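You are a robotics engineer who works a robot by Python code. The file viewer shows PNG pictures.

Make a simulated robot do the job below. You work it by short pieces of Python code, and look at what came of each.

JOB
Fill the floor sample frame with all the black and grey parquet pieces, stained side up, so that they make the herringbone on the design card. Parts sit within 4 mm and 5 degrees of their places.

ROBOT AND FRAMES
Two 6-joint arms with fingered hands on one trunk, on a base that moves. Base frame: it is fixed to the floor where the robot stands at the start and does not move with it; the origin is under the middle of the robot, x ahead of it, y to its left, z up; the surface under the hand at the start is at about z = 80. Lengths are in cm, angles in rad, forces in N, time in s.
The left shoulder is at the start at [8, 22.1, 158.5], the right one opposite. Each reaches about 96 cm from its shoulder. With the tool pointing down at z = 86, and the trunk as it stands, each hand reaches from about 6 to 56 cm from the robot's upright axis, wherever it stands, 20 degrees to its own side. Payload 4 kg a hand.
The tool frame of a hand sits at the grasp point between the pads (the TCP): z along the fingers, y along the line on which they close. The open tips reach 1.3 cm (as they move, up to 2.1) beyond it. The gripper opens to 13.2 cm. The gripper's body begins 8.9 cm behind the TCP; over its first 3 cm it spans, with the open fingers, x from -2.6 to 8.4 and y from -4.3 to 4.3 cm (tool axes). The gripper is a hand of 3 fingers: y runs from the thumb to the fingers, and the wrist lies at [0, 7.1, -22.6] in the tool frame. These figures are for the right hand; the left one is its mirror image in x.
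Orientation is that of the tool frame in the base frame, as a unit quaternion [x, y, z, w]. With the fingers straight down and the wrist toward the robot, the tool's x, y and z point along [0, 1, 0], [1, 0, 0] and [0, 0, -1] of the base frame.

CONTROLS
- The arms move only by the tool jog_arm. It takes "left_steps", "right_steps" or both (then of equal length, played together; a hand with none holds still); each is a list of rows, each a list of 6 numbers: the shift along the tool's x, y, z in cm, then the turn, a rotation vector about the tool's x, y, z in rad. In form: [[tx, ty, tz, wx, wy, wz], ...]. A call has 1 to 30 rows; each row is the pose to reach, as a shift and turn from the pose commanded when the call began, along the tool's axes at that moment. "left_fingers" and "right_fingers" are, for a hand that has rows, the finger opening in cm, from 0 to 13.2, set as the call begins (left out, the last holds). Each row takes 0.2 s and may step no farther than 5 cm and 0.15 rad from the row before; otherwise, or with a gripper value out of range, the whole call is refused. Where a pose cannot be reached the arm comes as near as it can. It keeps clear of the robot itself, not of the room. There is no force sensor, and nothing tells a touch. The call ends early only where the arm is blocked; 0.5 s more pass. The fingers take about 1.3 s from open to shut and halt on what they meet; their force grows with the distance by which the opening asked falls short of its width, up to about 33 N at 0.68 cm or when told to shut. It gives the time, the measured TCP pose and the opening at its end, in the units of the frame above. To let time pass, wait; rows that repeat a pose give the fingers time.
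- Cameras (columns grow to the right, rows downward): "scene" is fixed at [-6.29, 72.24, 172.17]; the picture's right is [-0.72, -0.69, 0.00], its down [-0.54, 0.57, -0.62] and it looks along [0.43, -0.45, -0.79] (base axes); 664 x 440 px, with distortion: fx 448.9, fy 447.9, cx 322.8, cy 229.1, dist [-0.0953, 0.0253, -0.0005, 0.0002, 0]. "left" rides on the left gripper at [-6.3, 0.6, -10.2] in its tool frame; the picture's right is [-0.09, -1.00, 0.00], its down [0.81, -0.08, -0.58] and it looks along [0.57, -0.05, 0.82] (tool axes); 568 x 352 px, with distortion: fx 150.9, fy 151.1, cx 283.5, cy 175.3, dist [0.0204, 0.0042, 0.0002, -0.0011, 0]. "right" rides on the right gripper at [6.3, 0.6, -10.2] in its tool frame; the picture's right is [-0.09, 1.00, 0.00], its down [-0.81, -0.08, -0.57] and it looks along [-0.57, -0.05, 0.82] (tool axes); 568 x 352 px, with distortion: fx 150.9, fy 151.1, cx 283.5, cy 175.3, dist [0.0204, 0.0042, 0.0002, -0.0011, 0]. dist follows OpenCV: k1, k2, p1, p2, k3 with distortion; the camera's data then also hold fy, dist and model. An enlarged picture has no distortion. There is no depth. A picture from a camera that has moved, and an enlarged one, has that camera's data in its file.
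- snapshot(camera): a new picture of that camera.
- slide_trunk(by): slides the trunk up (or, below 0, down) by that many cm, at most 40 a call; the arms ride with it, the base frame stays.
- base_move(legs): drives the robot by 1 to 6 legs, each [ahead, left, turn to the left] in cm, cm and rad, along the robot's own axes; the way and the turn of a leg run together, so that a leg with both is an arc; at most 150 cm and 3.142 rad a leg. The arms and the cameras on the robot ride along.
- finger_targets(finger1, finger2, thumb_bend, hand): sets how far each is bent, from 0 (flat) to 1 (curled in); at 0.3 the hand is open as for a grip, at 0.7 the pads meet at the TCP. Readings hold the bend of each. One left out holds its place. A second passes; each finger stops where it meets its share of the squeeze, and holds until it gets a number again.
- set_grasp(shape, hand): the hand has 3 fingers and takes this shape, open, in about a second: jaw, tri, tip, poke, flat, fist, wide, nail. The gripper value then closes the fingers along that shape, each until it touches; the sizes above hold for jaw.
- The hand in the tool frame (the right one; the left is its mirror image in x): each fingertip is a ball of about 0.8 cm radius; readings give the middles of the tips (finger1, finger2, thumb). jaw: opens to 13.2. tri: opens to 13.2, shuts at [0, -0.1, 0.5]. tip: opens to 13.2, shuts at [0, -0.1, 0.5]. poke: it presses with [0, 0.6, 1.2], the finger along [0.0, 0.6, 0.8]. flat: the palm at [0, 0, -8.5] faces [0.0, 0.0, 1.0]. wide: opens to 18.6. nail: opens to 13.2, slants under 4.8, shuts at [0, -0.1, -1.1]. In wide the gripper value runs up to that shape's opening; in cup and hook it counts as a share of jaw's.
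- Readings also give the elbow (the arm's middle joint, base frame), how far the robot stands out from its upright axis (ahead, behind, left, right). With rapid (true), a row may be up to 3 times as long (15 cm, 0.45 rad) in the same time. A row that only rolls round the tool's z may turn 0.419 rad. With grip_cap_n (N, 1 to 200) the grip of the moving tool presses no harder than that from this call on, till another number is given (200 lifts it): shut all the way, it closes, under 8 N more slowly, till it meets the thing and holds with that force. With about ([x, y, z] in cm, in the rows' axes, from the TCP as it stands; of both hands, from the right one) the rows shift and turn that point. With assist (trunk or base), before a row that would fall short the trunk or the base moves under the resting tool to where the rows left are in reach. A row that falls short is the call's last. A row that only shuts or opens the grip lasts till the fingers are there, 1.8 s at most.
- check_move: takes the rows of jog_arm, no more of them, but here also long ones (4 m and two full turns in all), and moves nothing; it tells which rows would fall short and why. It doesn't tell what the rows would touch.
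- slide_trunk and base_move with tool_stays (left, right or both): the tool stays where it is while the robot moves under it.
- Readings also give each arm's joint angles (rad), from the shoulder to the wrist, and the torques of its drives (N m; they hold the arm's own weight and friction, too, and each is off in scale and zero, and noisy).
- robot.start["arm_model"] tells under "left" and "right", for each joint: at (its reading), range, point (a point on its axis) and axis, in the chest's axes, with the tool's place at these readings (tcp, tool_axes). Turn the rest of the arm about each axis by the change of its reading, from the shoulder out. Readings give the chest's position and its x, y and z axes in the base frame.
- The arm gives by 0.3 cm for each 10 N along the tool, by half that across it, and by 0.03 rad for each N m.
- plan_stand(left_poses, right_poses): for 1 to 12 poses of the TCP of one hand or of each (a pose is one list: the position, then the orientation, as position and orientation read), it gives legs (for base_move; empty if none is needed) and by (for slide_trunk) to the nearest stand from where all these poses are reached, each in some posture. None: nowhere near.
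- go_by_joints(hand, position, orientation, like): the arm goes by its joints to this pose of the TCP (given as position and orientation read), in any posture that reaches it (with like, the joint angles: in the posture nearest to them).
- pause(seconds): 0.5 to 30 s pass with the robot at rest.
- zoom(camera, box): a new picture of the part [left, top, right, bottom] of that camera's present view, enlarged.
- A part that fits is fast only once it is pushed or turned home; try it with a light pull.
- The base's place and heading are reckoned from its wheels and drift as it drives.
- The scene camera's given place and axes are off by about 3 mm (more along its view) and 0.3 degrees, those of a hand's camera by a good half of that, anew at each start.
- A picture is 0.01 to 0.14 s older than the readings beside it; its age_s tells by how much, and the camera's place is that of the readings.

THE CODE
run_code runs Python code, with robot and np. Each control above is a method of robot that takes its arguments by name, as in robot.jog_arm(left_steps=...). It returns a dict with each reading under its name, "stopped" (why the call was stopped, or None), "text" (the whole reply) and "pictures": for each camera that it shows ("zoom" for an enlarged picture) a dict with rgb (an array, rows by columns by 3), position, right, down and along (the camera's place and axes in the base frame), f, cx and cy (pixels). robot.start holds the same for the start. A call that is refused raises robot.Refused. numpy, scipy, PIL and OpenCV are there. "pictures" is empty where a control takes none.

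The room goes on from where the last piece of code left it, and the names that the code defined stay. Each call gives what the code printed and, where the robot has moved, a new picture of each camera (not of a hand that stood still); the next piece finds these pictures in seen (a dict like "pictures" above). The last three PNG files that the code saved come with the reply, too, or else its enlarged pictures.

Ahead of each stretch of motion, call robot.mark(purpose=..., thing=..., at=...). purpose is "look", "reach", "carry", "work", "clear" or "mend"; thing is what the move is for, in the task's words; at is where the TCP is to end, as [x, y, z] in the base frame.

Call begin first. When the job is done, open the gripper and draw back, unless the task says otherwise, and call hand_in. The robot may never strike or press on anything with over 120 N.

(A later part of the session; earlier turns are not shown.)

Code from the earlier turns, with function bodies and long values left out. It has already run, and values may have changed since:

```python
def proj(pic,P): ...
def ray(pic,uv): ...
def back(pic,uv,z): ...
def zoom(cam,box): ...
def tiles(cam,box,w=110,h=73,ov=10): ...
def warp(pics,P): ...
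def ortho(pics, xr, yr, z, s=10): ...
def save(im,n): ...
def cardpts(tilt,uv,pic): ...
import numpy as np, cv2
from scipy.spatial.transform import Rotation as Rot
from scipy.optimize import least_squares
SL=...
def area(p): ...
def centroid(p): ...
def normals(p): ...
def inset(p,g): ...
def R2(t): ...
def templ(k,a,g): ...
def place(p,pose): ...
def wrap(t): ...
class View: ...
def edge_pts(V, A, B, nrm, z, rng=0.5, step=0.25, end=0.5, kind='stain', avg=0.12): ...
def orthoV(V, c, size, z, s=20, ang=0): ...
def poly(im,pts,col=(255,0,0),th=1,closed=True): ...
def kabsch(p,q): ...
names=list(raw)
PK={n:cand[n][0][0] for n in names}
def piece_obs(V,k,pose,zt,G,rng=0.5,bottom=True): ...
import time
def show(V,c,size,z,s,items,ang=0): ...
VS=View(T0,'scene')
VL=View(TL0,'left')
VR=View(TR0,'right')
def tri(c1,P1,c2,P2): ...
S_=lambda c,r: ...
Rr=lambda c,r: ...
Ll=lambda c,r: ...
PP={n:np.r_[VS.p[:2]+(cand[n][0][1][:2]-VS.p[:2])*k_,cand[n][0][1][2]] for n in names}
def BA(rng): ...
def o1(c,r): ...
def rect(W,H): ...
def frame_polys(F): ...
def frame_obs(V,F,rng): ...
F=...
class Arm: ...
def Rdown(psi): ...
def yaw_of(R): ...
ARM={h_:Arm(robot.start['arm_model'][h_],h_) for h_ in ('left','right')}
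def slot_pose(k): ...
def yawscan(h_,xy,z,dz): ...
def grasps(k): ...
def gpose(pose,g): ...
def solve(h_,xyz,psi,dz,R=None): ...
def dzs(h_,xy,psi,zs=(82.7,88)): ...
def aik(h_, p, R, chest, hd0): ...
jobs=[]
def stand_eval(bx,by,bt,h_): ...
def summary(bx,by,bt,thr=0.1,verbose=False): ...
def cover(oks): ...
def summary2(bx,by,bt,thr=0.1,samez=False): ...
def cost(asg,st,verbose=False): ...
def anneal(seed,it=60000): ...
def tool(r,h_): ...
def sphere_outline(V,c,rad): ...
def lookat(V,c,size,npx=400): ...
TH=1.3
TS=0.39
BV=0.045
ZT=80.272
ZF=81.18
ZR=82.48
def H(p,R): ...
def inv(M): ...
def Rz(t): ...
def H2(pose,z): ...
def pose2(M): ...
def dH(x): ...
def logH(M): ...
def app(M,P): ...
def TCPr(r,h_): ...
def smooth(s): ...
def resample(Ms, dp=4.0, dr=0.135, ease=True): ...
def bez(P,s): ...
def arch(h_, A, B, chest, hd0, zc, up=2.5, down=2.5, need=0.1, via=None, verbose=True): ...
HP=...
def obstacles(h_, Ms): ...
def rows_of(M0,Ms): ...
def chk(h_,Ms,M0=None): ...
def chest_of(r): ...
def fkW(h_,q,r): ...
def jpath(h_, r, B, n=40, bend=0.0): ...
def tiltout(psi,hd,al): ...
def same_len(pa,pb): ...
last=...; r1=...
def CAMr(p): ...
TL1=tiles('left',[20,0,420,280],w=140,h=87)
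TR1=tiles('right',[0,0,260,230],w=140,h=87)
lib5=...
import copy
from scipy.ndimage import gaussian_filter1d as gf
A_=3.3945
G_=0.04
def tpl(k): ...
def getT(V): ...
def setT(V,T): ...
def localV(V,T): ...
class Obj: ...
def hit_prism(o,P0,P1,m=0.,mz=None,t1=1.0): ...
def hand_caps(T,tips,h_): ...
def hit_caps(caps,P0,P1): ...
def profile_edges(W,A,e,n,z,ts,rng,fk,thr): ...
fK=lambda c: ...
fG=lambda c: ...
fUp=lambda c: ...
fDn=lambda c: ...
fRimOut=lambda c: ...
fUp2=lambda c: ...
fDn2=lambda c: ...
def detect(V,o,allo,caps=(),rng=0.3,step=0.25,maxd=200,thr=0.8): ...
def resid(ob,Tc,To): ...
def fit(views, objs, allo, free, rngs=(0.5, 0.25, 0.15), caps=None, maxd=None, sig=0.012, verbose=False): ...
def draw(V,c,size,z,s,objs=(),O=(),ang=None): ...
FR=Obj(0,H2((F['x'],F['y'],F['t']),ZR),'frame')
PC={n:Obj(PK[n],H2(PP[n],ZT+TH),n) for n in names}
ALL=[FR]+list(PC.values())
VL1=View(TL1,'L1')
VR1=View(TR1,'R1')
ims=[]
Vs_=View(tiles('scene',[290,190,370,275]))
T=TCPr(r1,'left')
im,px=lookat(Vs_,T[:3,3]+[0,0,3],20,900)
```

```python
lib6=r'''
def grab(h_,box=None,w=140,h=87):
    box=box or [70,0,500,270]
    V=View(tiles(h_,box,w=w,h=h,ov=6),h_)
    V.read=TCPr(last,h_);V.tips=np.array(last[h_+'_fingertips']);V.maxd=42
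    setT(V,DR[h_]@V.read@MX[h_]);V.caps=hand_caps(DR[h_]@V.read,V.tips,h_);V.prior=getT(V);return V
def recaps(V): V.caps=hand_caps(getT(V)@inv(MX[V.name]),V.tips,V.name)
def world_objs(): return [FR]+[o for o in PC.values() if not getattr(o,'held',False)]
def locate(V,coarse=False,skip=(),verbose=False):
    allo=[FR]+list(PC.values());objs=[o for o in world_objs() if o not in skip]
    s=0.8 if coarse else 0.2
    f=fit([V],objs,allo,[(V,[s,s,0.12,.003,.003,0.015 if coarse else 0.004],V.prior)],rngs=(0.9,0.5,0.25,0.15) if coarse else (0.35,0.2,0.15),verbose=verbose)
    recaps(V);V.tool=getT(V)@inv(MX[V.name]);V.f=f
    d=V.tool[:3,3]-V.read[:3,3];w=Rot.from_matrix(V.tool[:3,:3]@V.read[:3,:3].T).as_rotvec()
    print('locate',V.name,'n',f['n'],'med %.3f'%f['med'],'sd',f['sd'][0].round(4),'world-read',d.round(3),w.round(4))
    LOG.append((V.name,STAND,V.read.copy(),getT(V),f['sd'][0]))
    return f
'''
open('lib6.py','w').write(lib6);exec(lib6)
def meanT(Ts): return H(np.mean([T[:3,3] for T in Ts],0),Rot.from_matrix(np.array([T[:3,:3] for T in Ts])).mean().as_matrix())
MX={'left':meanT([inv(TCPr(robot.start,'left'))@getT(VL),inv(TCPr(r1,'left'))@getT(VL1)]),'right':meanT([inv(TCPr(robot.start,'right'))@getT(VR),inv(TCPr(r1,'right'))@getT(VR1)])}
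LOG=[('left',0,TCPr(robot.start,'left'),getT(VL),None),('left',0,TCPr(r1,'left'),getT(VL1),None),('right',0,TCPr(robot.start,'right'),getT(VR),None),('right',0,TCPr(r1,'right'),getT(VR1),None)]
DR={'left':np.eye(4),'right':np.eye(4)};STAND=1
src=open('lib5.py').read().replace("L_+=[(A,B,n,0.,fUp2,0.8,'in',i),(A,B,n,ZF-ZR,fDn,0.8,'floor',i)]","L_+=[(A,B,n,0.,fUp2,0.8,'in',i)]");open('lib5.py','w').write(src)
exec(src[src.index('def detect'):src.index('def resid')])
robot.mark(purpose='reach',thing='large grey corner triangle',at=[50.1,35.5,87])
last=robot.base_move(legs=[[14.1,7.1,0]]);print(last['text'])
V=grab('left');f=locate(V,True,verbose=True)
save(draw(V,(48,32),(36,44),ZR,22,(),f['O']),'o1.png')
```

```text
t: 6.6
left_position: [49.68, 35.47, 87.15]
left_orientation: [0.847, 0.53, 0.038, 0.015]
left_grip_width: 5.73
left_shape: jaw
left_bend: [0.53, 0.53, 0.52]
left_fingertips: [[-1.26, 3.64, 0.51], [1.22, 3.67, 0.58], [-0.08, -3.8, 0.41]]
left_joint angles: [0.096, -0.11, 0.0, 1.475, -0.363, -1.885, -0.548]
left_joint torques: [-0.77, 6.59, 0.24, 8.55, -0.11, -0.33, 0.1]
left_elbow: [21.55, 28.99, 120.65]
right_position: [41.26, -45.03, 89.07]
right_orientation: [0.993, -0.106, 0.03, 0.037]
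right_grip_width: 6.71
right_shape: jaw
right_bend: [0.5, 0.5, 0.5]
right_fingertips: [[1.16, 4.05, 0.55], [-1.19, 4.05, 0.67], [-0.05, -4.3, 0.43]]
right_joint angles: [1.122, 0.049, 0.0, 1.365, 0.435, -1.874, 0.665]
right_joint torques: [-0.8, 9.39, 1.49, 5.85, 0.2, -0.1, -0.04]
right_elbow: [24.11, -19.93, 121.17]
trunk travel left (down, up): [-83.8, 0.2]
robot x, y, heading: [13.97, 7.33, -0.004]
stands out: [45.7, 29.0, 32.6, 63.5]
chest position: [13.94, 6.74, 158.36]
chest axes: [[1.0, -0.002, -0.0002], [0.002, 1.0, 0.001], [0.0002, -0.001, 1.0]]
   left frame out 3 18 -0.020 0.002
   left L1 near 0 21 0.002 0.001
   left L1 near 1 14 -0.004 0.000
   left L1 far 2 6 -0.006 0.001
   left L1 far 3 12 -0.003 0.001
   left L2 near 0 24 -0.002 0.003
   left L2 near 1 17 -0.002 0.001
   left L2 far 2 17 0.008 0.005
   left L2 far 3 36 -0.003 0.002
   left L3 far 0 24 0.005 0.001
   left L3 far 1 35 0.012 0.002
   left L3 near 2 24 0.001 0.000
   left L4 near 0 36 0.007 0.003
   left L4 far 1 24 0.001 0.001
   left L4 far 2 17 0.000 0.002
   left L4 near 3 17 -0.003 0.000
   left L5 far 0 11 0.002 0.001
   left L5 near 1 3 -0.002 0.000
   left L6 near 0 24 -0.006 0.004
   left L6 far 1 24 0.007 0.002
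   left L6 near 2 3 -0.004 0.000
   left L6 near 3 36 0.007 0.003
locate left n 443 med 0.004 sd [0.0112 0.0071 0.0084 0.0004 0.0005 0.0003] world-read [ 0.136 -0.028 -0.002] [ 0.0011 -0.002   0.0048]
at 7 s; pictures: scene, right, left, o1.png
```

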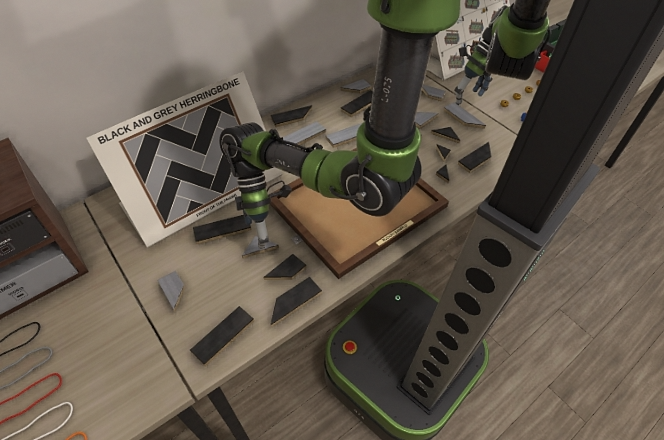

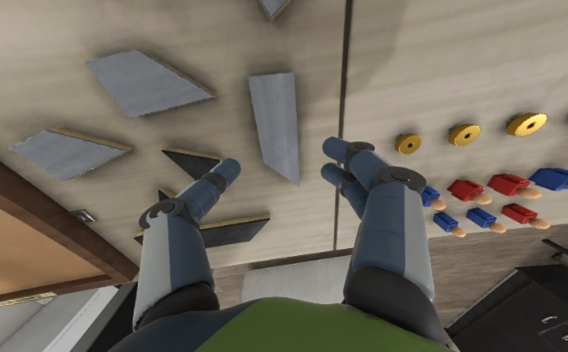

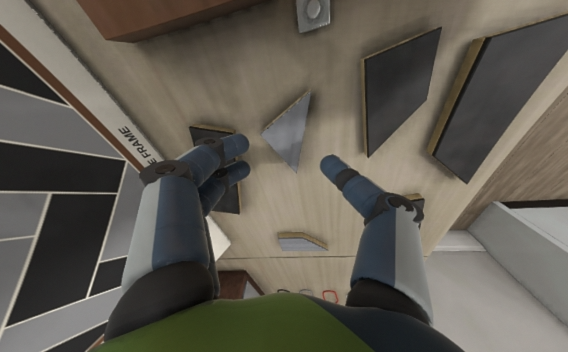

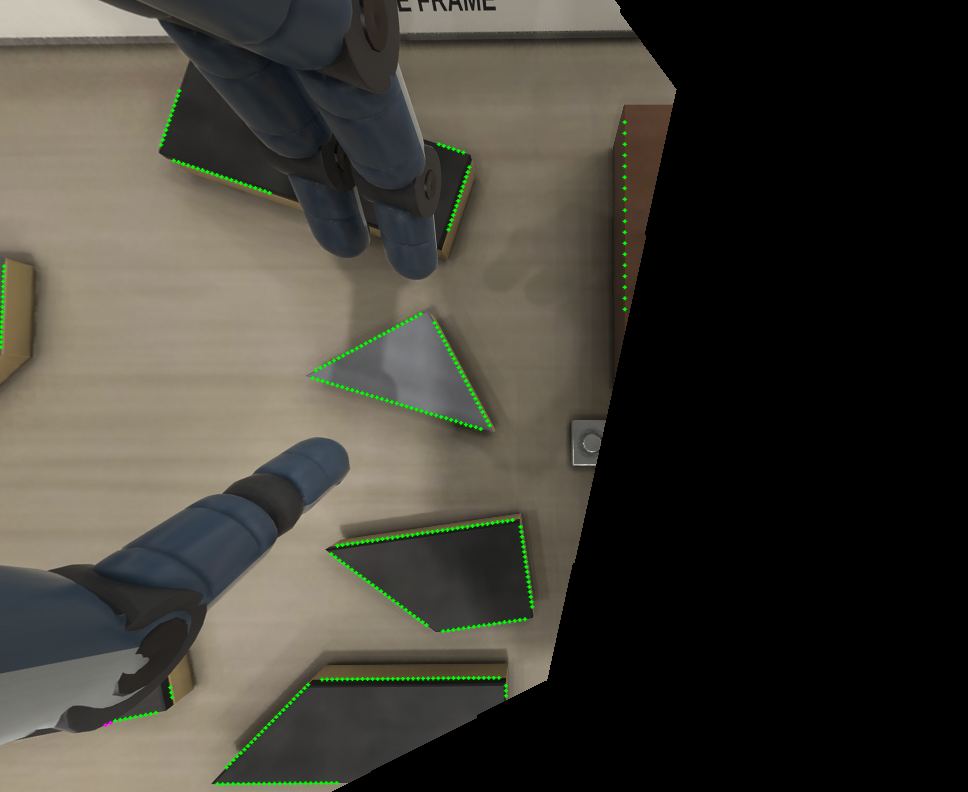

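```python
VL2=V
VR2=grab('right');f=locate(VR2,True)
def update_DR(verbose=True):
    # planar drift of this stand + camera mounts, from all located views
    st=sorted({l[1] for l in LOG});MX0=MX_NOM
    def un(x): return {s:dH(np.r_[x[4*i:4*i+3],0,0,x[4*i+3]]) for i,s in enumerate(st)},{h_:MX0[h_]@dH(x[4*len(st)+6*j:4*len(st)+6*j+6]) for j,h_ in enumerate(('left','right'))}
    def res(x):
        D,M=un(x);r=[logH(inv(D[s]@Tr)@Tc@inv(M[h_]))/np.array([.05,.05,.05,.002,.002,.002]) for h_,s,Tr,Tc,sd in LOG]
        n=4*len(st);zs=x[2:n:4]
        return np.r_[np.concatenate(r),x[:n]/np.tile([1,1,.2,.02],len(st)),(zs-zs.mean())/0.02,x[n:]/np.tile([.15,.15,.15,.01,.01,.01],2)]
    S=least_squares(res,np.zeros(4*len(st)+12),loss='soft_l1');D,M=un(S.x)
    for h_ in M: DR[h_]=D[STAND]
    if verbose: print('drift',logH(D[STAND]).round(4),'mounts',{h_:M[h_][:3,3].round(3).tolist() for h_ in M},'rms',np.sqrt((S.fun[:6*len(LOG)].reshape(-1,6)**2).mean(0)).round(2))
    return M
MX_NOM={'left':H([-6.3,0.6,-10.2],MX['left'][:3,:3]),'right':H([6.3,0.6,-10.2],MX['right'][:3,:3])}
M_=update_DR();MX=M_
for V_ in (VL2,VR2): V_.tool=getT(V_)@inv(MX[V_.name])
def jog(h_,Tnow,Ms,fingers=None,check=False,**kw):
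    global last
    rows=rows_of(Tnow,Ms)
    if check:
        c=robot.check_move(**{h_+'_steps':rows})
        bad=[c[k] for k in c if 'short' in k]
        if bad: raise RuntimeError(str(bad))
    a={h_+'_steps':rows}
    if fingers is not None:a[h_+'_fingers']=fingers
    last=robot.jog_arm(**a,**kw)
    if last['stopped']: print('STOPPED',last['stopped']);print(last['text'])
    return last
def line(A,B,dp=2.0,dr=0.06): return resample([A,B],dp,dr)
GZ=ZT+TH-0.22+0.46
J=jobs[22];PC['L3'].k=1;PC['L3'].T=H2(J[3],ZT+TH)
Tg=H(np.r_[J[4],GZ],Rdown(J[5]))
robot.mark(purpose='reach',thing='large grey corner triangle',at=Tg[:3,3].tolist())
A=VL2.tool;mid=H(Tg[:3,3]+[0,0,2.3],Tg[:3,:3])
jog('left',A,resample([A,mid,Tg],2.0,0.06),check=True)
V=grab('left');f=locate(V);print('err',(V.tool[:3,3]-Tg[:3,3]).round(3),Rot.from_matrix(V.tool[:3,:3]@Tg[:3,:3].T).as_rotvec().round(4))
save(zoom('left',[190,100,380,218])['rgb'],'o1.png')
```

```text
locate right n 396 med 0.004 sd [0.0133 0.0127 0.0128 0.0006 0.0005 0.0004] world-read [ 0.125 -0.087 -0.023] [0.001  0.0032 0.0039]
drift [ 0.0506 -0.0144  0.062   0.      0.      0.0003] mounts {'left': [-6.214, 0.624, -10.253], 'right': [6.442, 0.784, -10.2]} rms [0.28 0.3  0.83 0.47 0.65 0.74]
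locate left n 288 med 0.003 sd [0.0126 0.0085 0.0102 0.0007 0.0008 0.0005] world-read [0.041 0.072 0.122] [0.0026 0.0003 0.0009]
err [ 0.016 -0.01  -0.02 ] [ 0.0009 -0.0008  0.0002]
at 8 s; pictures: scene, left, o1.png
```

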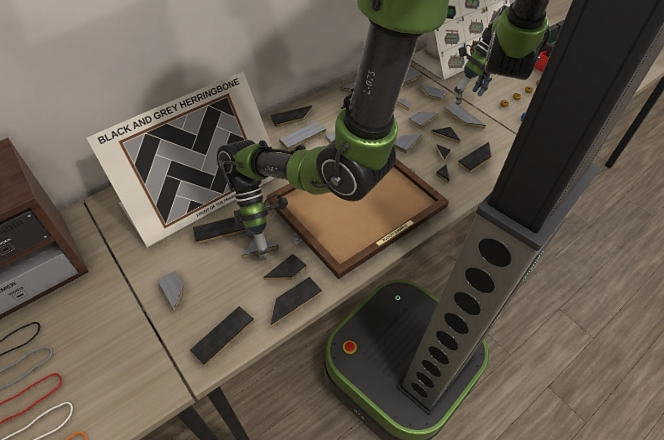

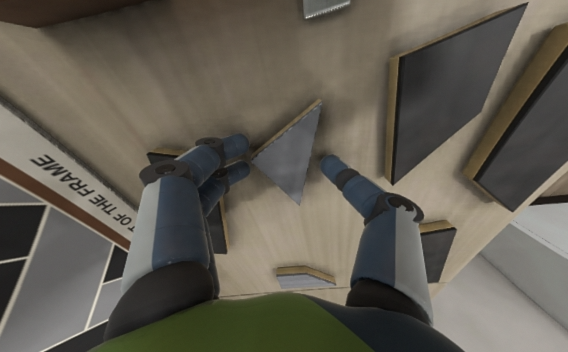

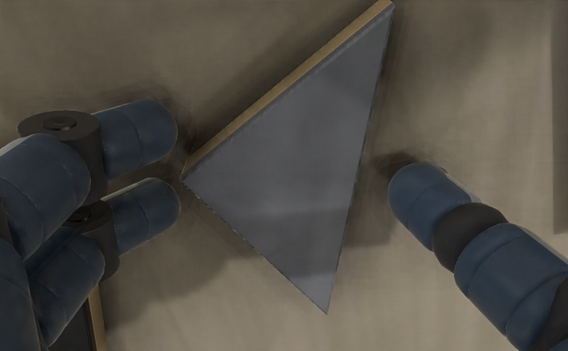

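```python
def inhand(V,o,prior,sg=(.25,.25,.2,.04,.04,.05),rngs=(0.4,0.22,0.15),verbose=False):
    o.T=prior.copy();allo=[FR]+list(PC.values())
    f=fit([V],[o],allo,[(o,sg,prior)],rngs=rngs,verbose=verbose)
    o.inh=inv(V.tool)@o.T
    tz=app(inv(o.T)@V.tool,V.tips)
    print('piece',o.name,'n',f['n'],'med %.3f'%f['med'],'sd',f['sd'][0].round(4),'moved',f['x'][0].round(3),'top z %.3f'%o.T[2,3],'tips z',tz[:,2].round(2))
    return f
o=PC['L3'];Tb=V.tool
jog('left',Tb,[Tb],fingers=0.0,grip_cap_n=10)
print(last['t'],last['left_grip_width'],last['left_fingertips'],last['left_bend'])
o.held=True
V=grab('left');f=locate(V);print('hand moved',(V.tool[:3,3]-Tb[:3,3]).round(3))
f2=inhand(V,o,o.T.copy(),verbose=True)
save(zoom('left',[190,100,380,218])['rgb'],'o1.png')
```

```text
9.9 3.53 [[-1.24, 2.49, 0.48], [1.21, 2.56, 0.55], [0.07, -2.42, 0.34]] [0.6, 0.59, 0.59]
locate left n 192 med 0.002 sd [0.0222 0.0183 0.0235 0.0011 0.0013 0.001 ] world-read [0.033 0.064 0.097] [0.0033 0.0005 0.0003]
hand moved [ 0.022  0.022 -0.035]
   left L3 far 0 17 0.000 0.000
   left L3 far 1 26 0.000 0.002
   left L3 near 2 18 0.000 0.001
piece L3 n 61 med 0.001 sd [0.022  0.0225 0.0613 0.0112 0.0318 0.0054] moved [ 0.016 -0.048  0.047  0.009  0.002 -0.015] top z 81.619 tips z [-0.32 -0.4  -0.22]
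at 10 s; pictures: scene, left, o1.png
```

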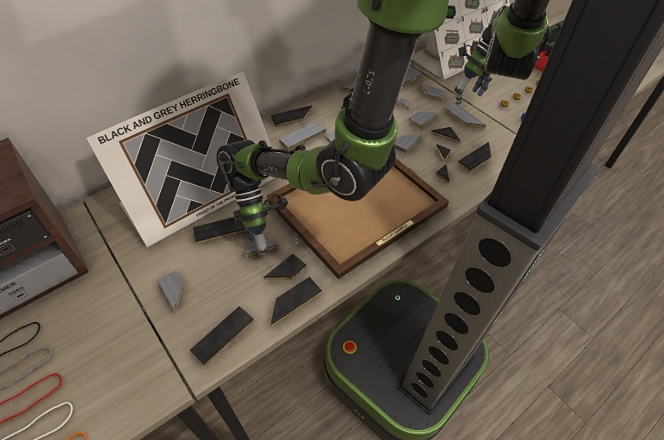

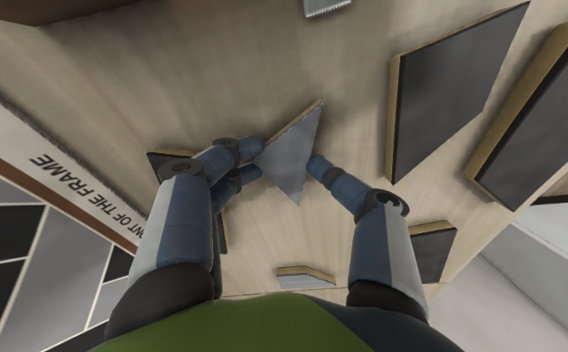

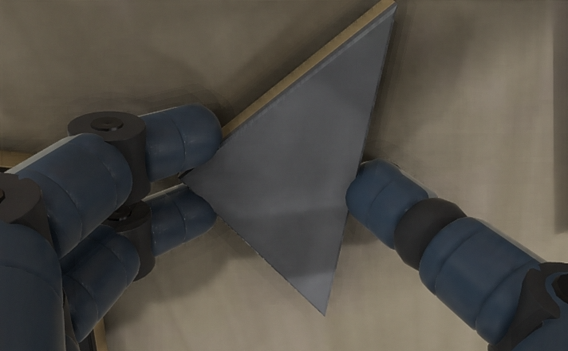

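```python
lib7=r'''
COLX={**{k:-0.055 for k in (1,2,3,4,5)},**{k:-0.125 for k in (6,7,8,9,10,11)},**{k:-0.195 for k in (12,13,14,15,16)},**{k:-0.11 for k in (17,18,19,20,21)}}
def nominal(k): return centroid(np.array(SL[k][1],float))*A_-np.array([5,4])*A_
def slotT(k,d,z): return FR.T@H2(np.r_[nominal(k)+np.asarray(d[:2]),d[2] if len(d)>2 else 0.],z-ZR)
def offs(o,T=None):
    p=pose2(inv(FR.T)@(o.T if T is None else T));return np.r_[p[:2]-nominal(o.k),p[2]]
def fpoly(k,d): return place(tpl(k),np.r_[nominal(k)+np.asarray(d[:2]),d[2] if len(d)>2 else 0.])
def sep(p,q):
    return max(((q[None]-p[:,None])*normals(p)[:,None]).sum(-1).min(1).max(),((p[None]-q[:,None])*normals(q)[:,None]).sum(-1).min(1).max())
def gaps(k,d,lim=0.6):
    p=fpoly(k,d);g={'l':p[:,0].min()+F['W']/2,'r':F['W']/2-p[:,0].max(),'f':p[:,1].min()+F['H']/2,'b':F['H']/2-p[:,1].max()}
    for o in PC.values():
        if getattr(o,'placed',False) and o.k!=k: g[o.k]=sep(p,fpoly(o.k,offs(o)))
    return {a:round(float(b),3) for a,b in g.items() if b<lim}
def entry(k,tg,want=0.16,rmax=0.3):
    best=None
    for dx in np.arange(-rmax,rmax+1e-6,0.02):
        for dy in np.arange(-rmax,rmax+1e-6,0.02):
            d=np.array(tg,float)+[dx,dy,0];c=min(list(gaps(k,d).values())+[want]);s=c-0.12*np.hypot(dx,dy)
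            if best is None or s>best[0]: best=(s,d,c)
    return best[1]
def chestW(): return app(DR['left'],np.array(last['chest position']))
def tool_now(h_): return DR[h_]@TCPr(last,h_)
def travel(h_,A,B,zc,up,down,fingers=None,via=None,dp=4.0,dr=0.14,need=0.1,go=True):
    Ms=arch(h_,A,B,chestW(),0.,zc,up,down,need=need,via=via);ob=obstacles(h_,Ms);R=resample(Ms,dp,dr);kw={}
    if len(R)>30:
        kw=dict(rapid=True)
        while len(R)>30: dr*=1.05;R=resample(Ms,dp,dr)
    o_='left' if h_=='right' else 'right';To=tool_now(o_);Po=app(To,HP[:,:3]*[1 if o_=='right' else -1,1,1]);Ph=np.array([app(M,HP[:,:3]*[1 if h_=='right' else -1,1,1]) for M in Ms])
    hh=(np.linalg.norm(Ph[:,:,None]-Po[None,None],axis=-1)-HP[:,3][:,None]-HP[:,3][None]).min()
    print('rows',len(R),'card, wall',ob,'other hand %.1f'%hh,kw)
    if not go:
        c=robot.check_move(**{h_+'_steps':rows_of(A,R)});print([c[k] for k in c if 'short' in k]);return Ms
    if ob[0]<1.5 or hh<2: raise RuntimeError('too near')
    return jog(h_,A,R,fingers,check=True,**kw)
def report(o):
    d=offs(o);E=Rot.from_matrix((inv(FR.T)@o.T)[:3,:3]).as_rotvec();zb=o.poly(-TH)[:,2]-ZR
    print('  offset',d.round(3),'tilt',E[:2].round(4),'bottom over rim',zb.round(2),'gaps',gaps(o.k,d));return d
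'''
open('lib7.py','w').write(lib7);exec(lib7)
f2=inhand(V,o,H2(jobs[22][3],ZT+TH),sg=(.25,.25,.02,.003,.003,.05))
tg=np.array([-0.055,0.04,0]);en=entry(1,tg);print(en,gaps(1,en),gaps(1,tg))
Th=slotT(1,en,ZR+TH+0.5)@inv(o.inh)
robot.mark(purpose='carry',thing='large grey corner triangle',at=(slotT(1,tg,ZR+TH-0.2)@inv(o.inh))[:3,3].tolist())
travel('left',V.tool,Th,86.3,2.5,1.2)
print(last['t'],last['left_grip_width'],last['left_joint angles'])
inh0=o.inh.copy()
V=grab('left');o.T=getT(V)@inv(MX['left'])@inh0;f=locate(V,verbose=True);print('err',(V.tool[:3,3]-Th[:3,3]).round(3),Rot.from_matrix(V.tool[:3,:3]@Th[:3,:3].T).as_rotvec().round(4))
f2=inhand(V,o,V.tool@inh0,verbose=True);report(o)
save(draw(V,(53,18),(24,28),ZR,32,[o],f['O']+f2['O']),'o1.png')
```

```text
piece L3 n 61 med 0.008 sd [0.0093 0.0145 0.0169 0.0029 0.003  0.0026] moved [ 0.022 -0.03   0.02   0.002 -0.    -0.014] top z 81.592 tips z [-0.32 -0.39 -0.18]
[ 0.085 -0.08   0.   ] {'l': 0.163, 'b': 0.163} {'l': 0.023, 'b': 0.043}
left turn 63 deg, tilt 0.16, margins 0.23 0.10 0.24, q7 -0.51>0.72, elbow z>121
rows 11 card, wall (6.3, 20.8) other hand 53.5 {}
12.6 3.47 [-0.112, 0.115, 0.0, 1.129, 0.468, -1.77, 0.721]
   left frame in 0 16 0.007 0.001
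   left frame out 0 9 -0.029 0.001
   left frame in 2 13 -0.022 0.015
   left frame in 3 22 -0.011 0.008
   left frame out 3 40 -0.004 0.015
   left L4 near 0 36 0.011 0.003
   left L4 far 1 22 0.008 0.002
   left L4 near 3 17 -0.009 0.002
   left L6 near 2 8 0.002 0.002
   left L6 near 3 10 -0.006 0.001
locate left n 193 med 0.009 sd [0.0195 0.031  0.0547 0.0006 0.0016 0.0009] world-read [0.037 0.11  0.   ] [-0.0036  0.0031  0.0055]
err [0.113 0.077 0.206] [-0.0054  0.0041  0.0039]
   left L3 far 0 17 0.000 0.001
   left L3 far 1 28 0.000 0.002
   left L3 near 2 18 0.000 0.000
piece L3 n 63 med 0.001 sd [0.0251 0.0191 0.0608 0.0297 0.0154 0.0054] moved [ 0.003 -0.024  0.004 -0.001  0.003 -0.   ] top z 84.493 tips z [-0.31 -0.38 -0.24]
  offset [0.016 0.026 0.003] tilt [-0.0061 -0.0072] bottom over rim [0.68 0.72 0.73] gaps {'l': 0.087, 'b': 0.041}
at 13 s; pictures: scene, left, o1.png
```

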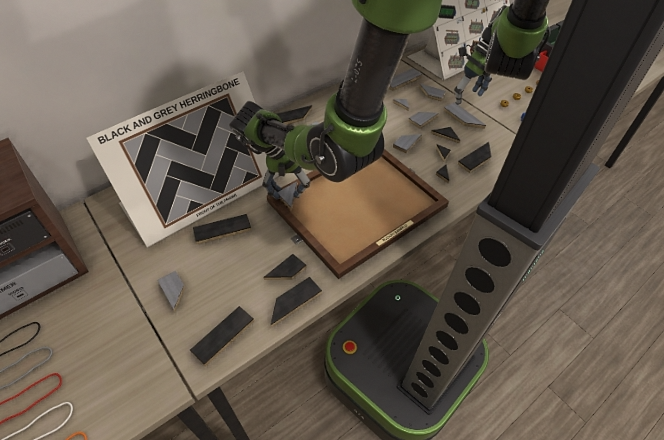

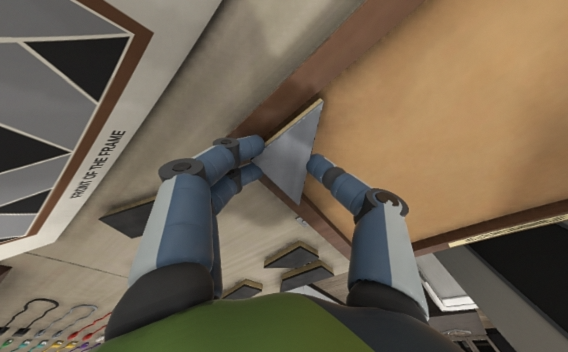

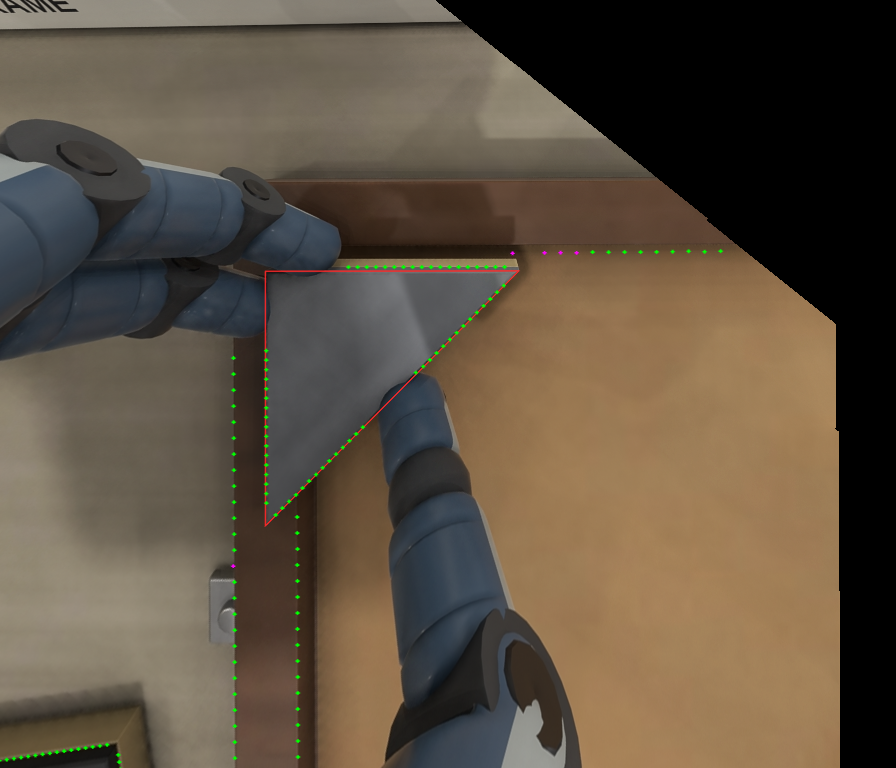

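```python
save(zoom('left',[270,30,380,98])['rgb'],'o1.png')
save(zoom('scene',[250,165,330,218])['rgb'],'o2.png')
W=localV(V,FR.T)
import matplotlib
```

```text
Traceback (most recent call last):
  File "code32", line 5, in <module>
    import matplotlib
ModuleNotFoundError: No module named 'matplotlib'
at 13 s; pictures: o1.png, o2.png
```

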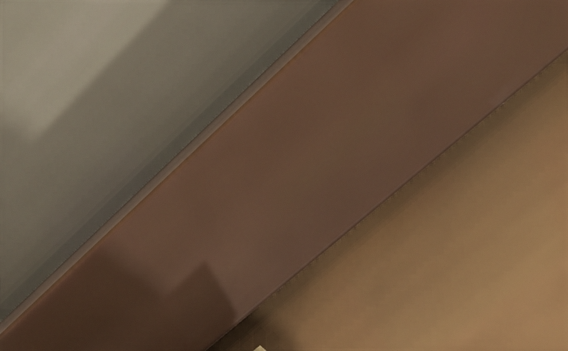

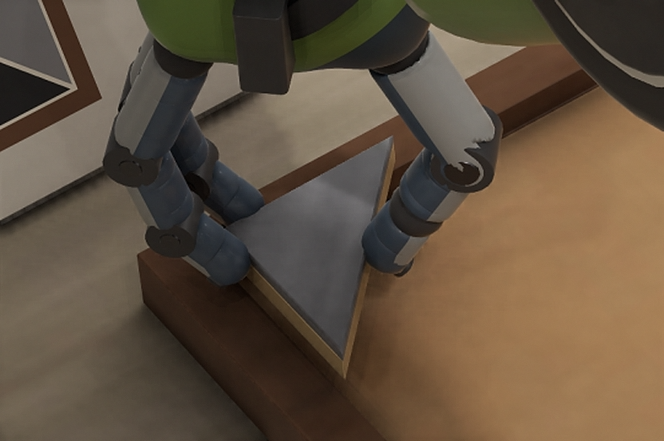

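```python
W=localV(V,FR.T);ss=np.arange(-0.5,0.51,0.04)
def prof(x,y,dx,dy):
    aa=np.linspace(-.5,.5,11);P=np.stack([x+ss[None]*dx+aa[:,None]*dy,y+ss[None]*dy+aa[:,None]*dx,0*ss[None]*aa[:,None]],-1)
    return W.sample(P)[0].mean(0).round().astype(int).T
print(prof(-6,F['H']/2,0,1));print(prof(-8,F['H']/2+F['rw'],0,1));print(prof(-F['W']/2,0,-1,0));print(prof(-F['W']/2-F['rw'],6,-1,0));print(W.p)
```

```text
[[127 126 125 123 120 118 116 115 113 111 109 105 102  96  92  91  90  89
   83  94  94  94  94  94  94  94]
 [ 97  96  95  94  92  91  89  88  87  85  83  80  78  74  71  70  69  69
   62  70  70  70  70  69  69  69]
 [ 67  66  66  65  64  62  62  60  60  58  57  55  54  51  49  48  48  48
   46  55  54  54  53  53  53  53]]
[[ 92  92  92  92  92  92  92  92  92  93  92  92  93  93  93  94  95  95
   92 100  89  73  80  80  82  81]
 [ 68  67  67  67  67  67  67  67  67  68  67  68  68  68  68  68  69  68
   66  82  74  60  74  74  76  76]
 [ 51  51  51  51  51  51  51  51  51  51  51  51  51  52  52  53  53  51
   46  67  61  49  63  63  64  64]]
[[ 50  52  53  55  57  59  61  62  65  66  68  70  83 105 104 103 103 104
  104 104 104 105 104 104 104 104]
 [ 34  35  36  38  39  41  42  44  45  46  47  48  60  81  80  78  79  79
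   79  79  79  80  79  79  79  79]
 [ 24  25  25  26  27  28  29  30  31  32  33  33  45  67  65  64  65  65
   66  66  66  66  65  65  65  64]]
[[58 58 58 58 59 59 60 60 60 60 61 62 60 72 81 80 80 80 81 82 83 84 84 85
  86 88]
 [42 42 42 43 43 43 43 44 44 44 44 46 45 61 73 72 73 73 74 74 75 76 76 77
  79 80]
 [33 33 33 33 34 34 34 34 34 34 35 37 36 51 63 62 62 62 62 63 63 64 65 65
  67 68]]
[-11.19362238  16.48240297  12.43048915]
at 13 s; pictures: none, as the robot has not moved
```

```python
src=open('lib5.py').read()
old=src[src.index('def profile_edges'):src.index('fK=lambda')]
new=r'''def profile_edges(W,A,e,n,z,ts,rng,fk,thr):
    pad=12;ss=np.arange(-rng-pad*0.01,rng+pad*0.01+1e-6,0.01);sharp=fk[0]=='sharp';aa=np.linspace(-0.25,0.25,9) if sharp else np.linspace(-0.1,0.1,5)
    P=A+(ts[:,None,None]+aa[None,:,None])[...,None]*e+ss[None,None,:,None]*n
    C,ok=W.sample(np.concatenate([P,np.full(P.shape[:-1]+(1,),z)],-1));C=C.mean(1);ok=ok.all((1,2));out=[]
    fmax=max(t['f'] for t in W.tl)
    for i in np.where(ok)[0]:
        dv=W.p-np.r_[A+ts[i]*e,z];L=np.linalg.norm(dv);px=L/fmax/max(0.3,np.sqrt(1-(dv[:2]@n/L)**2))/0.01
        s1=max(2.0,0.6*px)
        if sharp:
            g=gf(C[i],s1,axis=0,order=1,mode='nearest')-gf(C[i],s1*3.5,axis=0,order=1,mode='nearest')
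            y=g.mean(1);d=np.sqrt(y*y+4*((g-y[:,None])**2).sum(1))*s1/2;th=0.45
        else:
            f=fk[i](C[i]);d=(gf(f,s1,order=1,mode='nearest')-0.7*gf(f,s1*4,order=1,mode='nearest'))*s1/2;th=thr*0.8
        j=pad+int(np.argmax(d[pad:-pad]))
        if j<pad+2 or j>len(ss)-pad-3 or d[j]<th: continue
        lo=hi=j
        while lo>0 and d[lo]>0.6*d[j]: lo-=1
        while hi<len(d)-1 and d[hi]>0.6*d[j]: hi+=1
        wv=np.clip(d[lo:hi+1]-0.6*d[j],0,None);out.append(np.r_[A+ts[i]*e+(wv*ss[lo:hi+1]).sum()/wv.sum()*n,z])
    return W.norm(np.array(out))[0] if out else np.zeros((0,2))
'''
src=src.replace(old,new).replace("0.,fUp2,0.8,'in'","0.,'sharp' if rng<0.4 else fUp2,0.8,'in'").replace("0.,fDn,0.8,'in'","0.,'sharp',0.8,'in'").replace("0.,fRimOut,0.8,'out'","0.,'sharp',0.8,'out'").replace("0.,fDn2,0.8,'out'","0.,'sharp' if rng<0.4 else fDn2,0.8,'out'").replace("if fac>0.25: L_+=","if fac>0.3: L_+=")
open('lib5.py','w').write(src)
exec(src[src.index('def profile_edges'):src.index('fK=lambda')]);exec(src[src.index('def detect'):src.index('def resid')])
lib8=r'''
def arm_caps():
    caps=[]
    for h_ in ('left','right'):
        _,_,P,_=ARM[h_].fk(np.array(last[h_+'_joint angles']));P=app(DR[h_]@chest_of(last),P);T=tool_now(h_);sx=1 if h_=='right' else -1
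        m=lambda a,b:(a+b)/2
        caps+=[(P[1],P[2],7.0),(P[2],P[2],8.0),(P[2],P[3],6.5),(P[3],P[4],4.6),(P[4],app(T,[0,0,-13.]),5.0),(app(T,[0,0,-12.]),app(T,[0,0,-10.]),4.2),(app(T,[sx*3,0,-12.]),app(T,[sx*7,0.6,-11.5]),1.9)]
        caps+=hand_caps(T,last[h_+'_fingertips'],h_)
    return caps
def grab_scene(P):
    uv=proj(robot.start['pictures']['scene'],np.asarray(P))[0];lo=uv.min(0)-6;hi=uv.max(0)+6;c=(lo+hi)/2;sz=np.maximum(hi-lo,[110,73])
    V=View(tiles('scene',[c[0]-sz[0]/2,c[1]-sz[1]/2,c[0]+sz[0]/2,c[1]+sz[1]/2]),'scene');setT(V,getT(VS));V.caps=arm_caps();return V
'''
open('lib8.py','w').write(lib8);exec(lib8)
LOG.pop();setT(V,V.prior);o.T=getT(V)@inv(MX['left'])@inh0
f=locate(V,verbose=True);print('err',(V.tool[:3,3]-Th[:3,3]).round(3),Rot.from_matrix(V.tool[:3,:3]@Th[:3,:3].T).as_rotvec().round(4))
f2=inhand(V,o,V.tool@inh0,sg=(.1,.1,.05,.01,.01,.03));report(o)
save(draw(V,(53,18),(24,28),ZR,32,[o],f['O']+f2['O']),'o1.png')
Sv=grab_scene(o.poly());o2=Obj(1,o.T,'c');f3=fit([Sv,V],[o2],[FR,o2],[(o2,(.2,.2,.2,.04,.04,.04),None)],rngs=(0.3,0.15),verbose=True);report(o2);print(f3['sd'])
save(draw(Sv,(53,18),(16,18),ZR,40,[o2],f3['O']),'o2.png')
```

```text
left frame in 0 16 -0.002 0.003
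   left frame out 0 13 0.003 0.004
   left frame in 2 11 0.013 0.004
   left frame in 3 19 -0.001 0.001
   left frame out 3 36 -0.002 0.001
   left L4 near 0 36 -0.005 0.003
   left L4 far 1 23 -0.005 0.001
   left L4 far 2 3 -0.009 0.003
   left L4 near 3 17 -0.014 0.001
   left L6 near 2 7 -0.008 0.001
   left L6 near 3 9 0.010 0.001
locate left n 190 med 0.005 sd [0.0187 0.0294 0.0513 0.0006 0.0016 0.0009] world-read [-0.168  0.125 -0.039] [-0.0033  0.0005  0.0006]
err [-0.092  0.092  0.166] [-0.0051  0.0015 -0.0011]
piece L3 n 63 med 0.001 sd [0.0132 0.0141 0.0297 0.009  0.0077 0.0028] moved [ 0.003 -0.026  0.005  0.001  0.002 -0.001] top z 84.453 tips z [-0.32 -0.39 -0.23]
  offset [ 0.034 -0.179 -0.002] tilt [-0.0023 -0.0049] bottom over rim [0.66 0.67 0.69] gaps {'l': 0.104, 'b': 0.258}
   scene c near 0 18 0.006 0.002
   scene c near 1 23 -0.010 0.004
   scene c far 2 18 -0.001 0.003
   left c far 0 17 -0.002 0.001
   left c far 1 28 0.014 0.001
   left c near 2 18 0.005 0.001
  offset [ 0.006 -0.185 -0.   ] tilt [-0.0085 -0.0191] bottom over rim [0.59 0.65 0.72] gaps {'l': 0.083, 'b': 0.268}
[[0.0069946  0.00803263 0.00932796 0.00636099 0.00836501 0.00200806]]
at 13 s; pictures: o1.png, o2.png
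```

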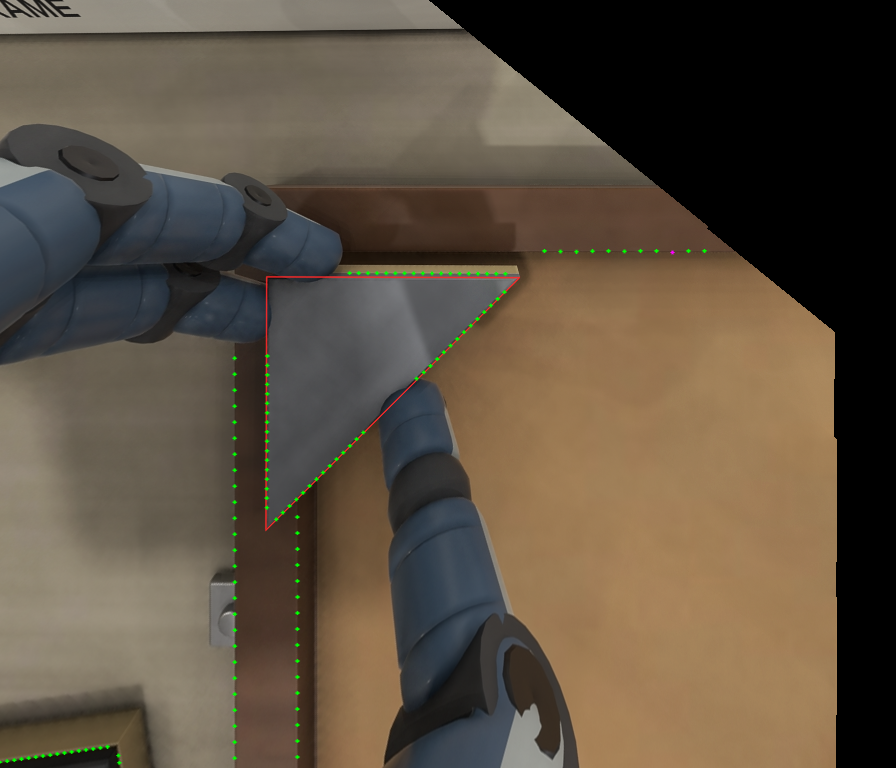

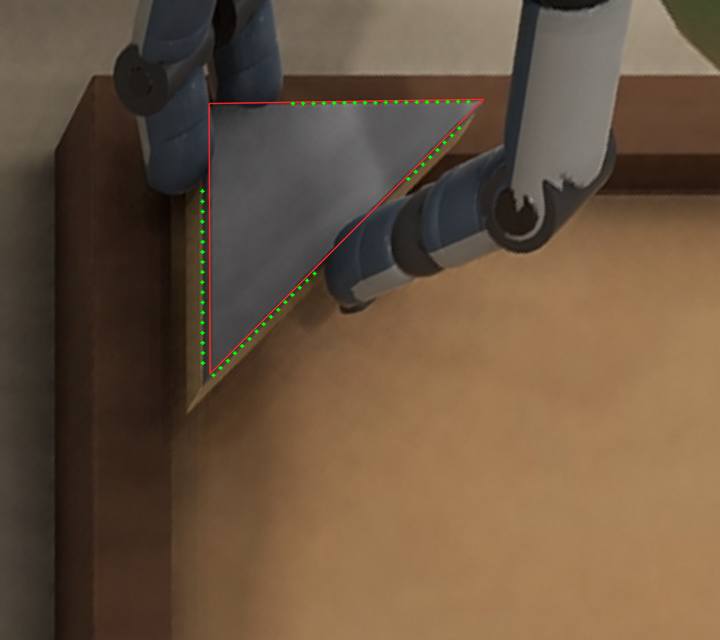

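```python
lib9=r'''
def measure(h_,o,inh,scene=True,verbose=False,sg=(.12,.12,.06,.01,.01,.03)):
    V=grab(h_);o.T=getT(V)@inv(MX[h_])@inh;f=locate(V,verbose=verbose);pri=V.tool@inh
    allo=[FR]+list(PC.values());o.T=pri.copy()
    f2=fit([V],[o],allo,[(o,sg,pri)],rngs=(0.35,0.2,0.15));d1=offs(o);O=f['O']+f2['O'];ns=0;Sv=None
    if scene:
        Sv=grab_scene(o.poly());ob=detect(Sv,o,allo,Sv.caps,0.2);ns=sum(len(x['pts']) for x in ob)
        if ns>=12:
            f2=fit([V,Sv],world_objs_near(V)+[o],allo,[(V,[.2,.2,.12,.003,.003,.004],V.prior),(o,sg,pri)],rngs=(0.15,),only={id(Sv):[o]});O=f2['O'];V.tool=getT(V)@inv(MX[h_])
    o.inh=inv(V.tool)@o.T;mine=[x for x in O if x['o'] is o]
    print('  piece: hand-only',d1.round(3),'scene pts',ns,'edges',[(x['V'].name[0],x['i'],len(x['r']),round(float(np.median(x['r'])),3)) for x in mine],'slip',logH(inv(inh)@o.inh).round(3),'grip',last[h_+'_grip_width'])
    V.O=O;V.Sv=Sv;report(o);print('  tips over rim',(app(V.tool,V.tips)[:,2]-0.8-ZR).round(2));return V
def world_objs_near(V): return [q for q in world_objs() if not q.k or np.linalg.norm(q.T[:3,3]-V.p)<48]
def pics(V,o,n='o1.png',size=(22,26),s=30):
    c=o.T[:2,3];im=draw(V,c,size,ZR,s,[o],V.O)
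    if V.Sv is not None: im=np.hstack([im,draw(V.Sv,c,(size[0],size[1]*0.75),ZR,s,[o],V.O)])
    save(im,n)
def shift_to(h_,V,o,d,depth,rows=None,level=True):
    B=slotT(o.k,d,ZR+TH-depth)@inv(o.inh);A=V.tool
    return A,B
'''
open('lib9.py','w').write(lib9);exec(lib9)
src=open('lib5.py').read().replace("sig=0.012,verbose=False):","sig=0.012,verbose=False,only={}):").replace("for V in views for o in objs for ob in","for V in views for o in only.get(id(V),objs) for ob in");open('lib5.py','w').write(src);exec(src[src.index('def fit'):src.index('def draw')])
LOG.pop();V=measure('left',o,inh0)
en=np.array([0.05,-0.06,0]);A,B=shift_to('left',V,o,en,0.15);print(logH(inv(A)@B).round(3))
jog('left',A,[A@dH(logH(inv(A)@B)*s) for s in (0.6,1)])
inh1=o.inh.copy();V=measure('left',o,inh1);pics(V,o)
```

```text
locate left n 193 med 0.005 sd [0.0173 0.0293 0.051  0.0005 0.0015 0.0009] world-read [-0.173  0.125 -0.04 ] [-0.0033  0.0004  0.0004]
  piece: hand-only [ 0.034 -0.183 -0.002] scene pts 59 edges [('l', 0, 17, -0.002), ('l', 1, 28, 0.004), ('l', 2, 18, 0.002), ('s', 0, 18, 0.002), ('s', 1, 23, -0.004), ('s', 2, 18, -0.001)] slip [ 0.016  0.008  0.012 -0.001 -0.006  0.001] grip 3.47
  offset [ 0.004 -0.176  0.   ] tilt [-0.0034 -0.0108] bottom over rim [0.61 0.64 0.69] gaps {'l': 0.081, 'b': 0.257}
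  tips over rim [0.81 0.73 0.92]
[-0.114  0.05   0.791 -0.01   0.005  0.   ]
locate left n 148 med 0.004 sd [0.0167 0.0355 0.054  0.0007 0.0016 0.0011] world-read [-0.019  0.093  0.045] [-0.0014  0.0004  0.0027]
  piece: hand-only [ 0.129 -0.018 -0.   ] scene pts 59 edges [('l', 0, 17, -0.002), ('l', 1, 28, 0.002), ('l', 2, 18, -0.001), ('s', 0, 17, -0.002), ('s', 1, 24, -0.007), ('s', 2, 18, -0.003)] slip [ 0.003  0.004  0.008 -0.003 -0.001  0.   ] grip 3.47
  offset [ 0.114 -0.014  0.001] tilt [-0.0012 -0.0032] bottom over rim [-0.05 -0.04 -0.03] gaps {'l': 0.191, 'b': 0.095}
  tips over rim [0.14 0.07 0.2 ]
at 13 s; pictures: scene, left, o1.png
```

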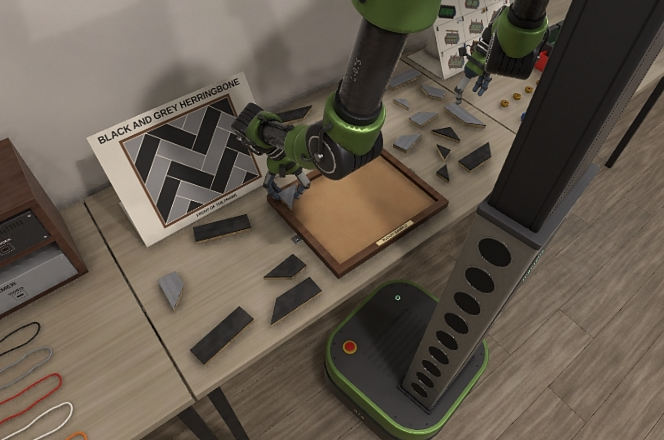

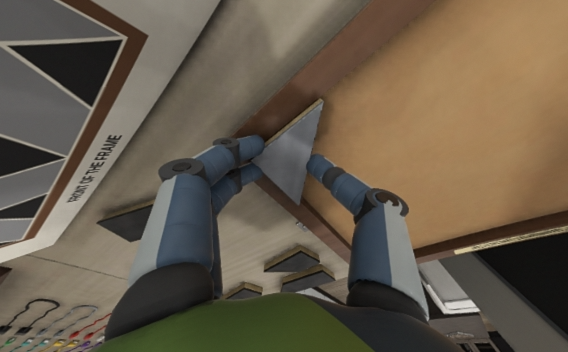

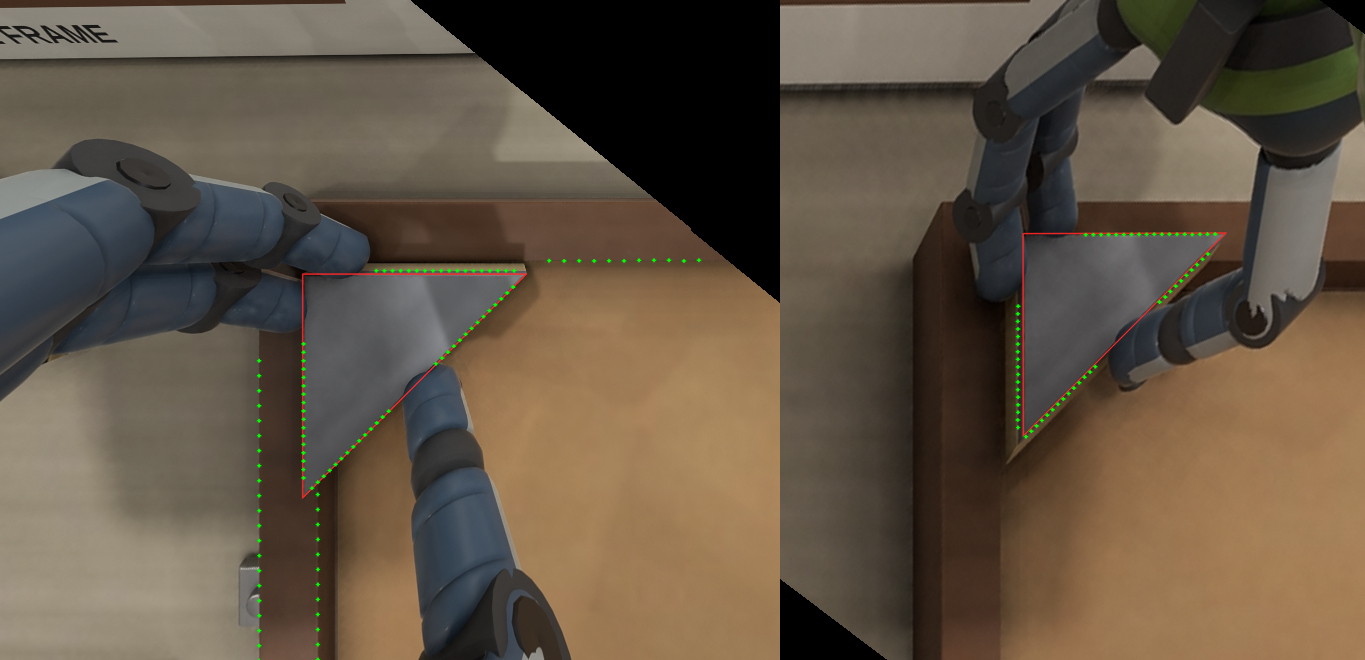

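```python
print(last['left_joint torques'])
tg=np.array([-0.05,0.045,0]);A,B=shift_to('left',V,o,tg,0.13);print(logH(inv(A)@B).round(3))
jog('left',A,[B]);print(last['t'],last['left_joint torques'])
inh1=o.inh.copy();V=measure('left',o,inh1);print('realised',logH(inv(A)@V.tool).round(3))
```

```text
[-1.21, 8.28, 0.18, 7.92, 0.53, -0.28, 0.04]
[ 0.072  0.158  0.09  -0.003  0.001  0.001]
13.8 [0.09, 8.03, 0.32, 6.0, -0.05, -0.12, 0.09]
locate left n 134 med 0.006 sd [0.0206 0.0369 0.0564 0.0008 0.0018 0.0011] world-read [-0.036  0.093  0.014] [ 0.0038 -0.001  -0.0008]
  piece: hand-only [ 0.104 -0.02  -0.001] scene pts 59 edges [('l', 0, 18, -0.002), ('l', 1, 28, 0.001), ('l', 2, 17, -0.003), ('s', 0, 17, -0.002), ('s', 1, 24, -0.007), ('s', 2, 18, -0.003)] slip [ 0.023 -0.015  0.017 -0.001 -0.001  0.001] grip 3.47
  offset [ 0.105 -0.002 -0.   ] tilt [0.0044 0.004 ] bottom over rim [-0.06 -0.09 -0.08] gaps {'l': 0.181, 'b': 0.084}
  tips over rim [0.01 0.05 0.13]
realised [ 0.002  0.041  0.05  -0.01   0.001  0.002]
at 14 s; pictures: scene, 334_zoom.png, 335_zoom.png, 336_zoom.png
```

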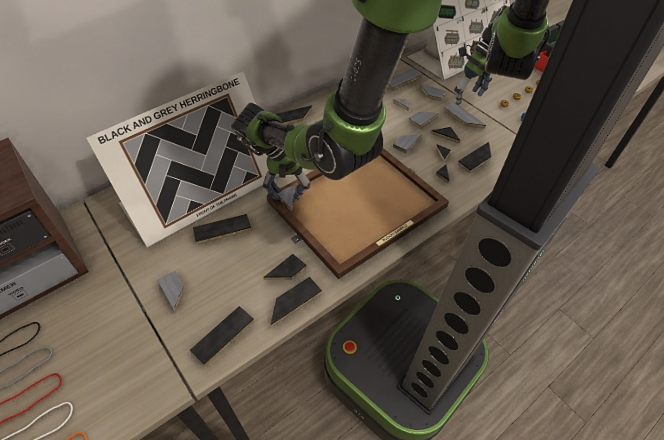

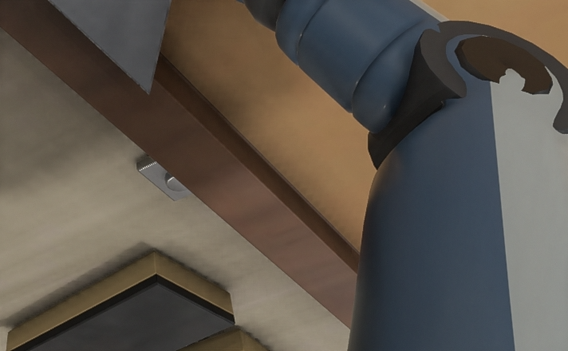

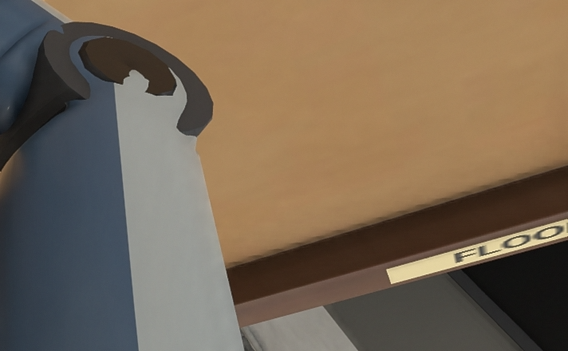

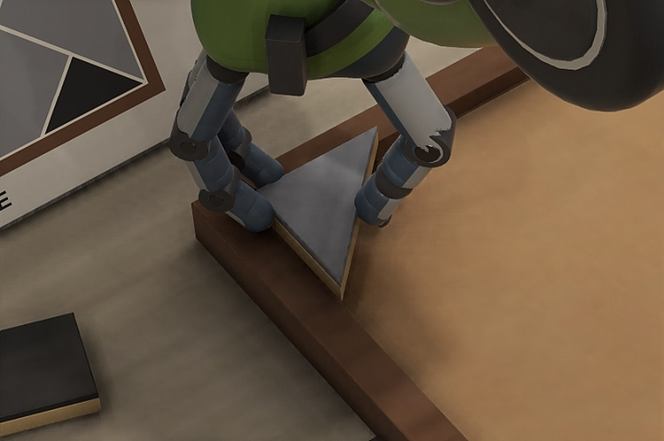

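```python
A=V.tool;dv=FR.T[:3,:3]@np.array([0.06,0.02,0.22]);B=H(A[:3,3]+dv,A[:3,:3])
jog('left',A,[B]);print(last['t'],last['left_joint torques'])
inh1=o.inh.copy();V=measure('left',o,inh1);print('realised',logH(inv(A)@V.tool).round(3));pics(V,o)
```

```text
14.6 [-0.43, 9.26, 0.25, 8.02, 0.58, -0.38, 0.05]
locate left n 134 med 0.006 sd [0.0181 0.0363 0.0562 0.0008 0.0018 0.0011] world-read [-0.185  0.201  0.047] [ 0.0054 -0.0025  0.0006]
  piece: hand-only [-0.007 -0.02   0.   ] scene pts 60 edges [('l', 0, 17, -0.003), ('l', 1, 28, -0.0), ('l', 2, 17, -0.005), ('s', 0, 18, -0.003), ('s', 1, 24, -0.006), ('s', 2, 18, -0.003)] slip [-0.001  0.007 -0.003  0.001 -0.003 -0.   ] grip 3.46
  offset [0.014 0.006 0.   ] tilt [0.0027 0.0023] bottom over rim [-0.05 -0.07 -0.06] gaps {'l': 0.091, 'b': 0.076}
  tips over rim [0.02 0.07 0.15]
realised [ 0.063  0.066 -0.019  0.001  0.002 -0.001]
at 15 s; pictures: scene, o1.png
```

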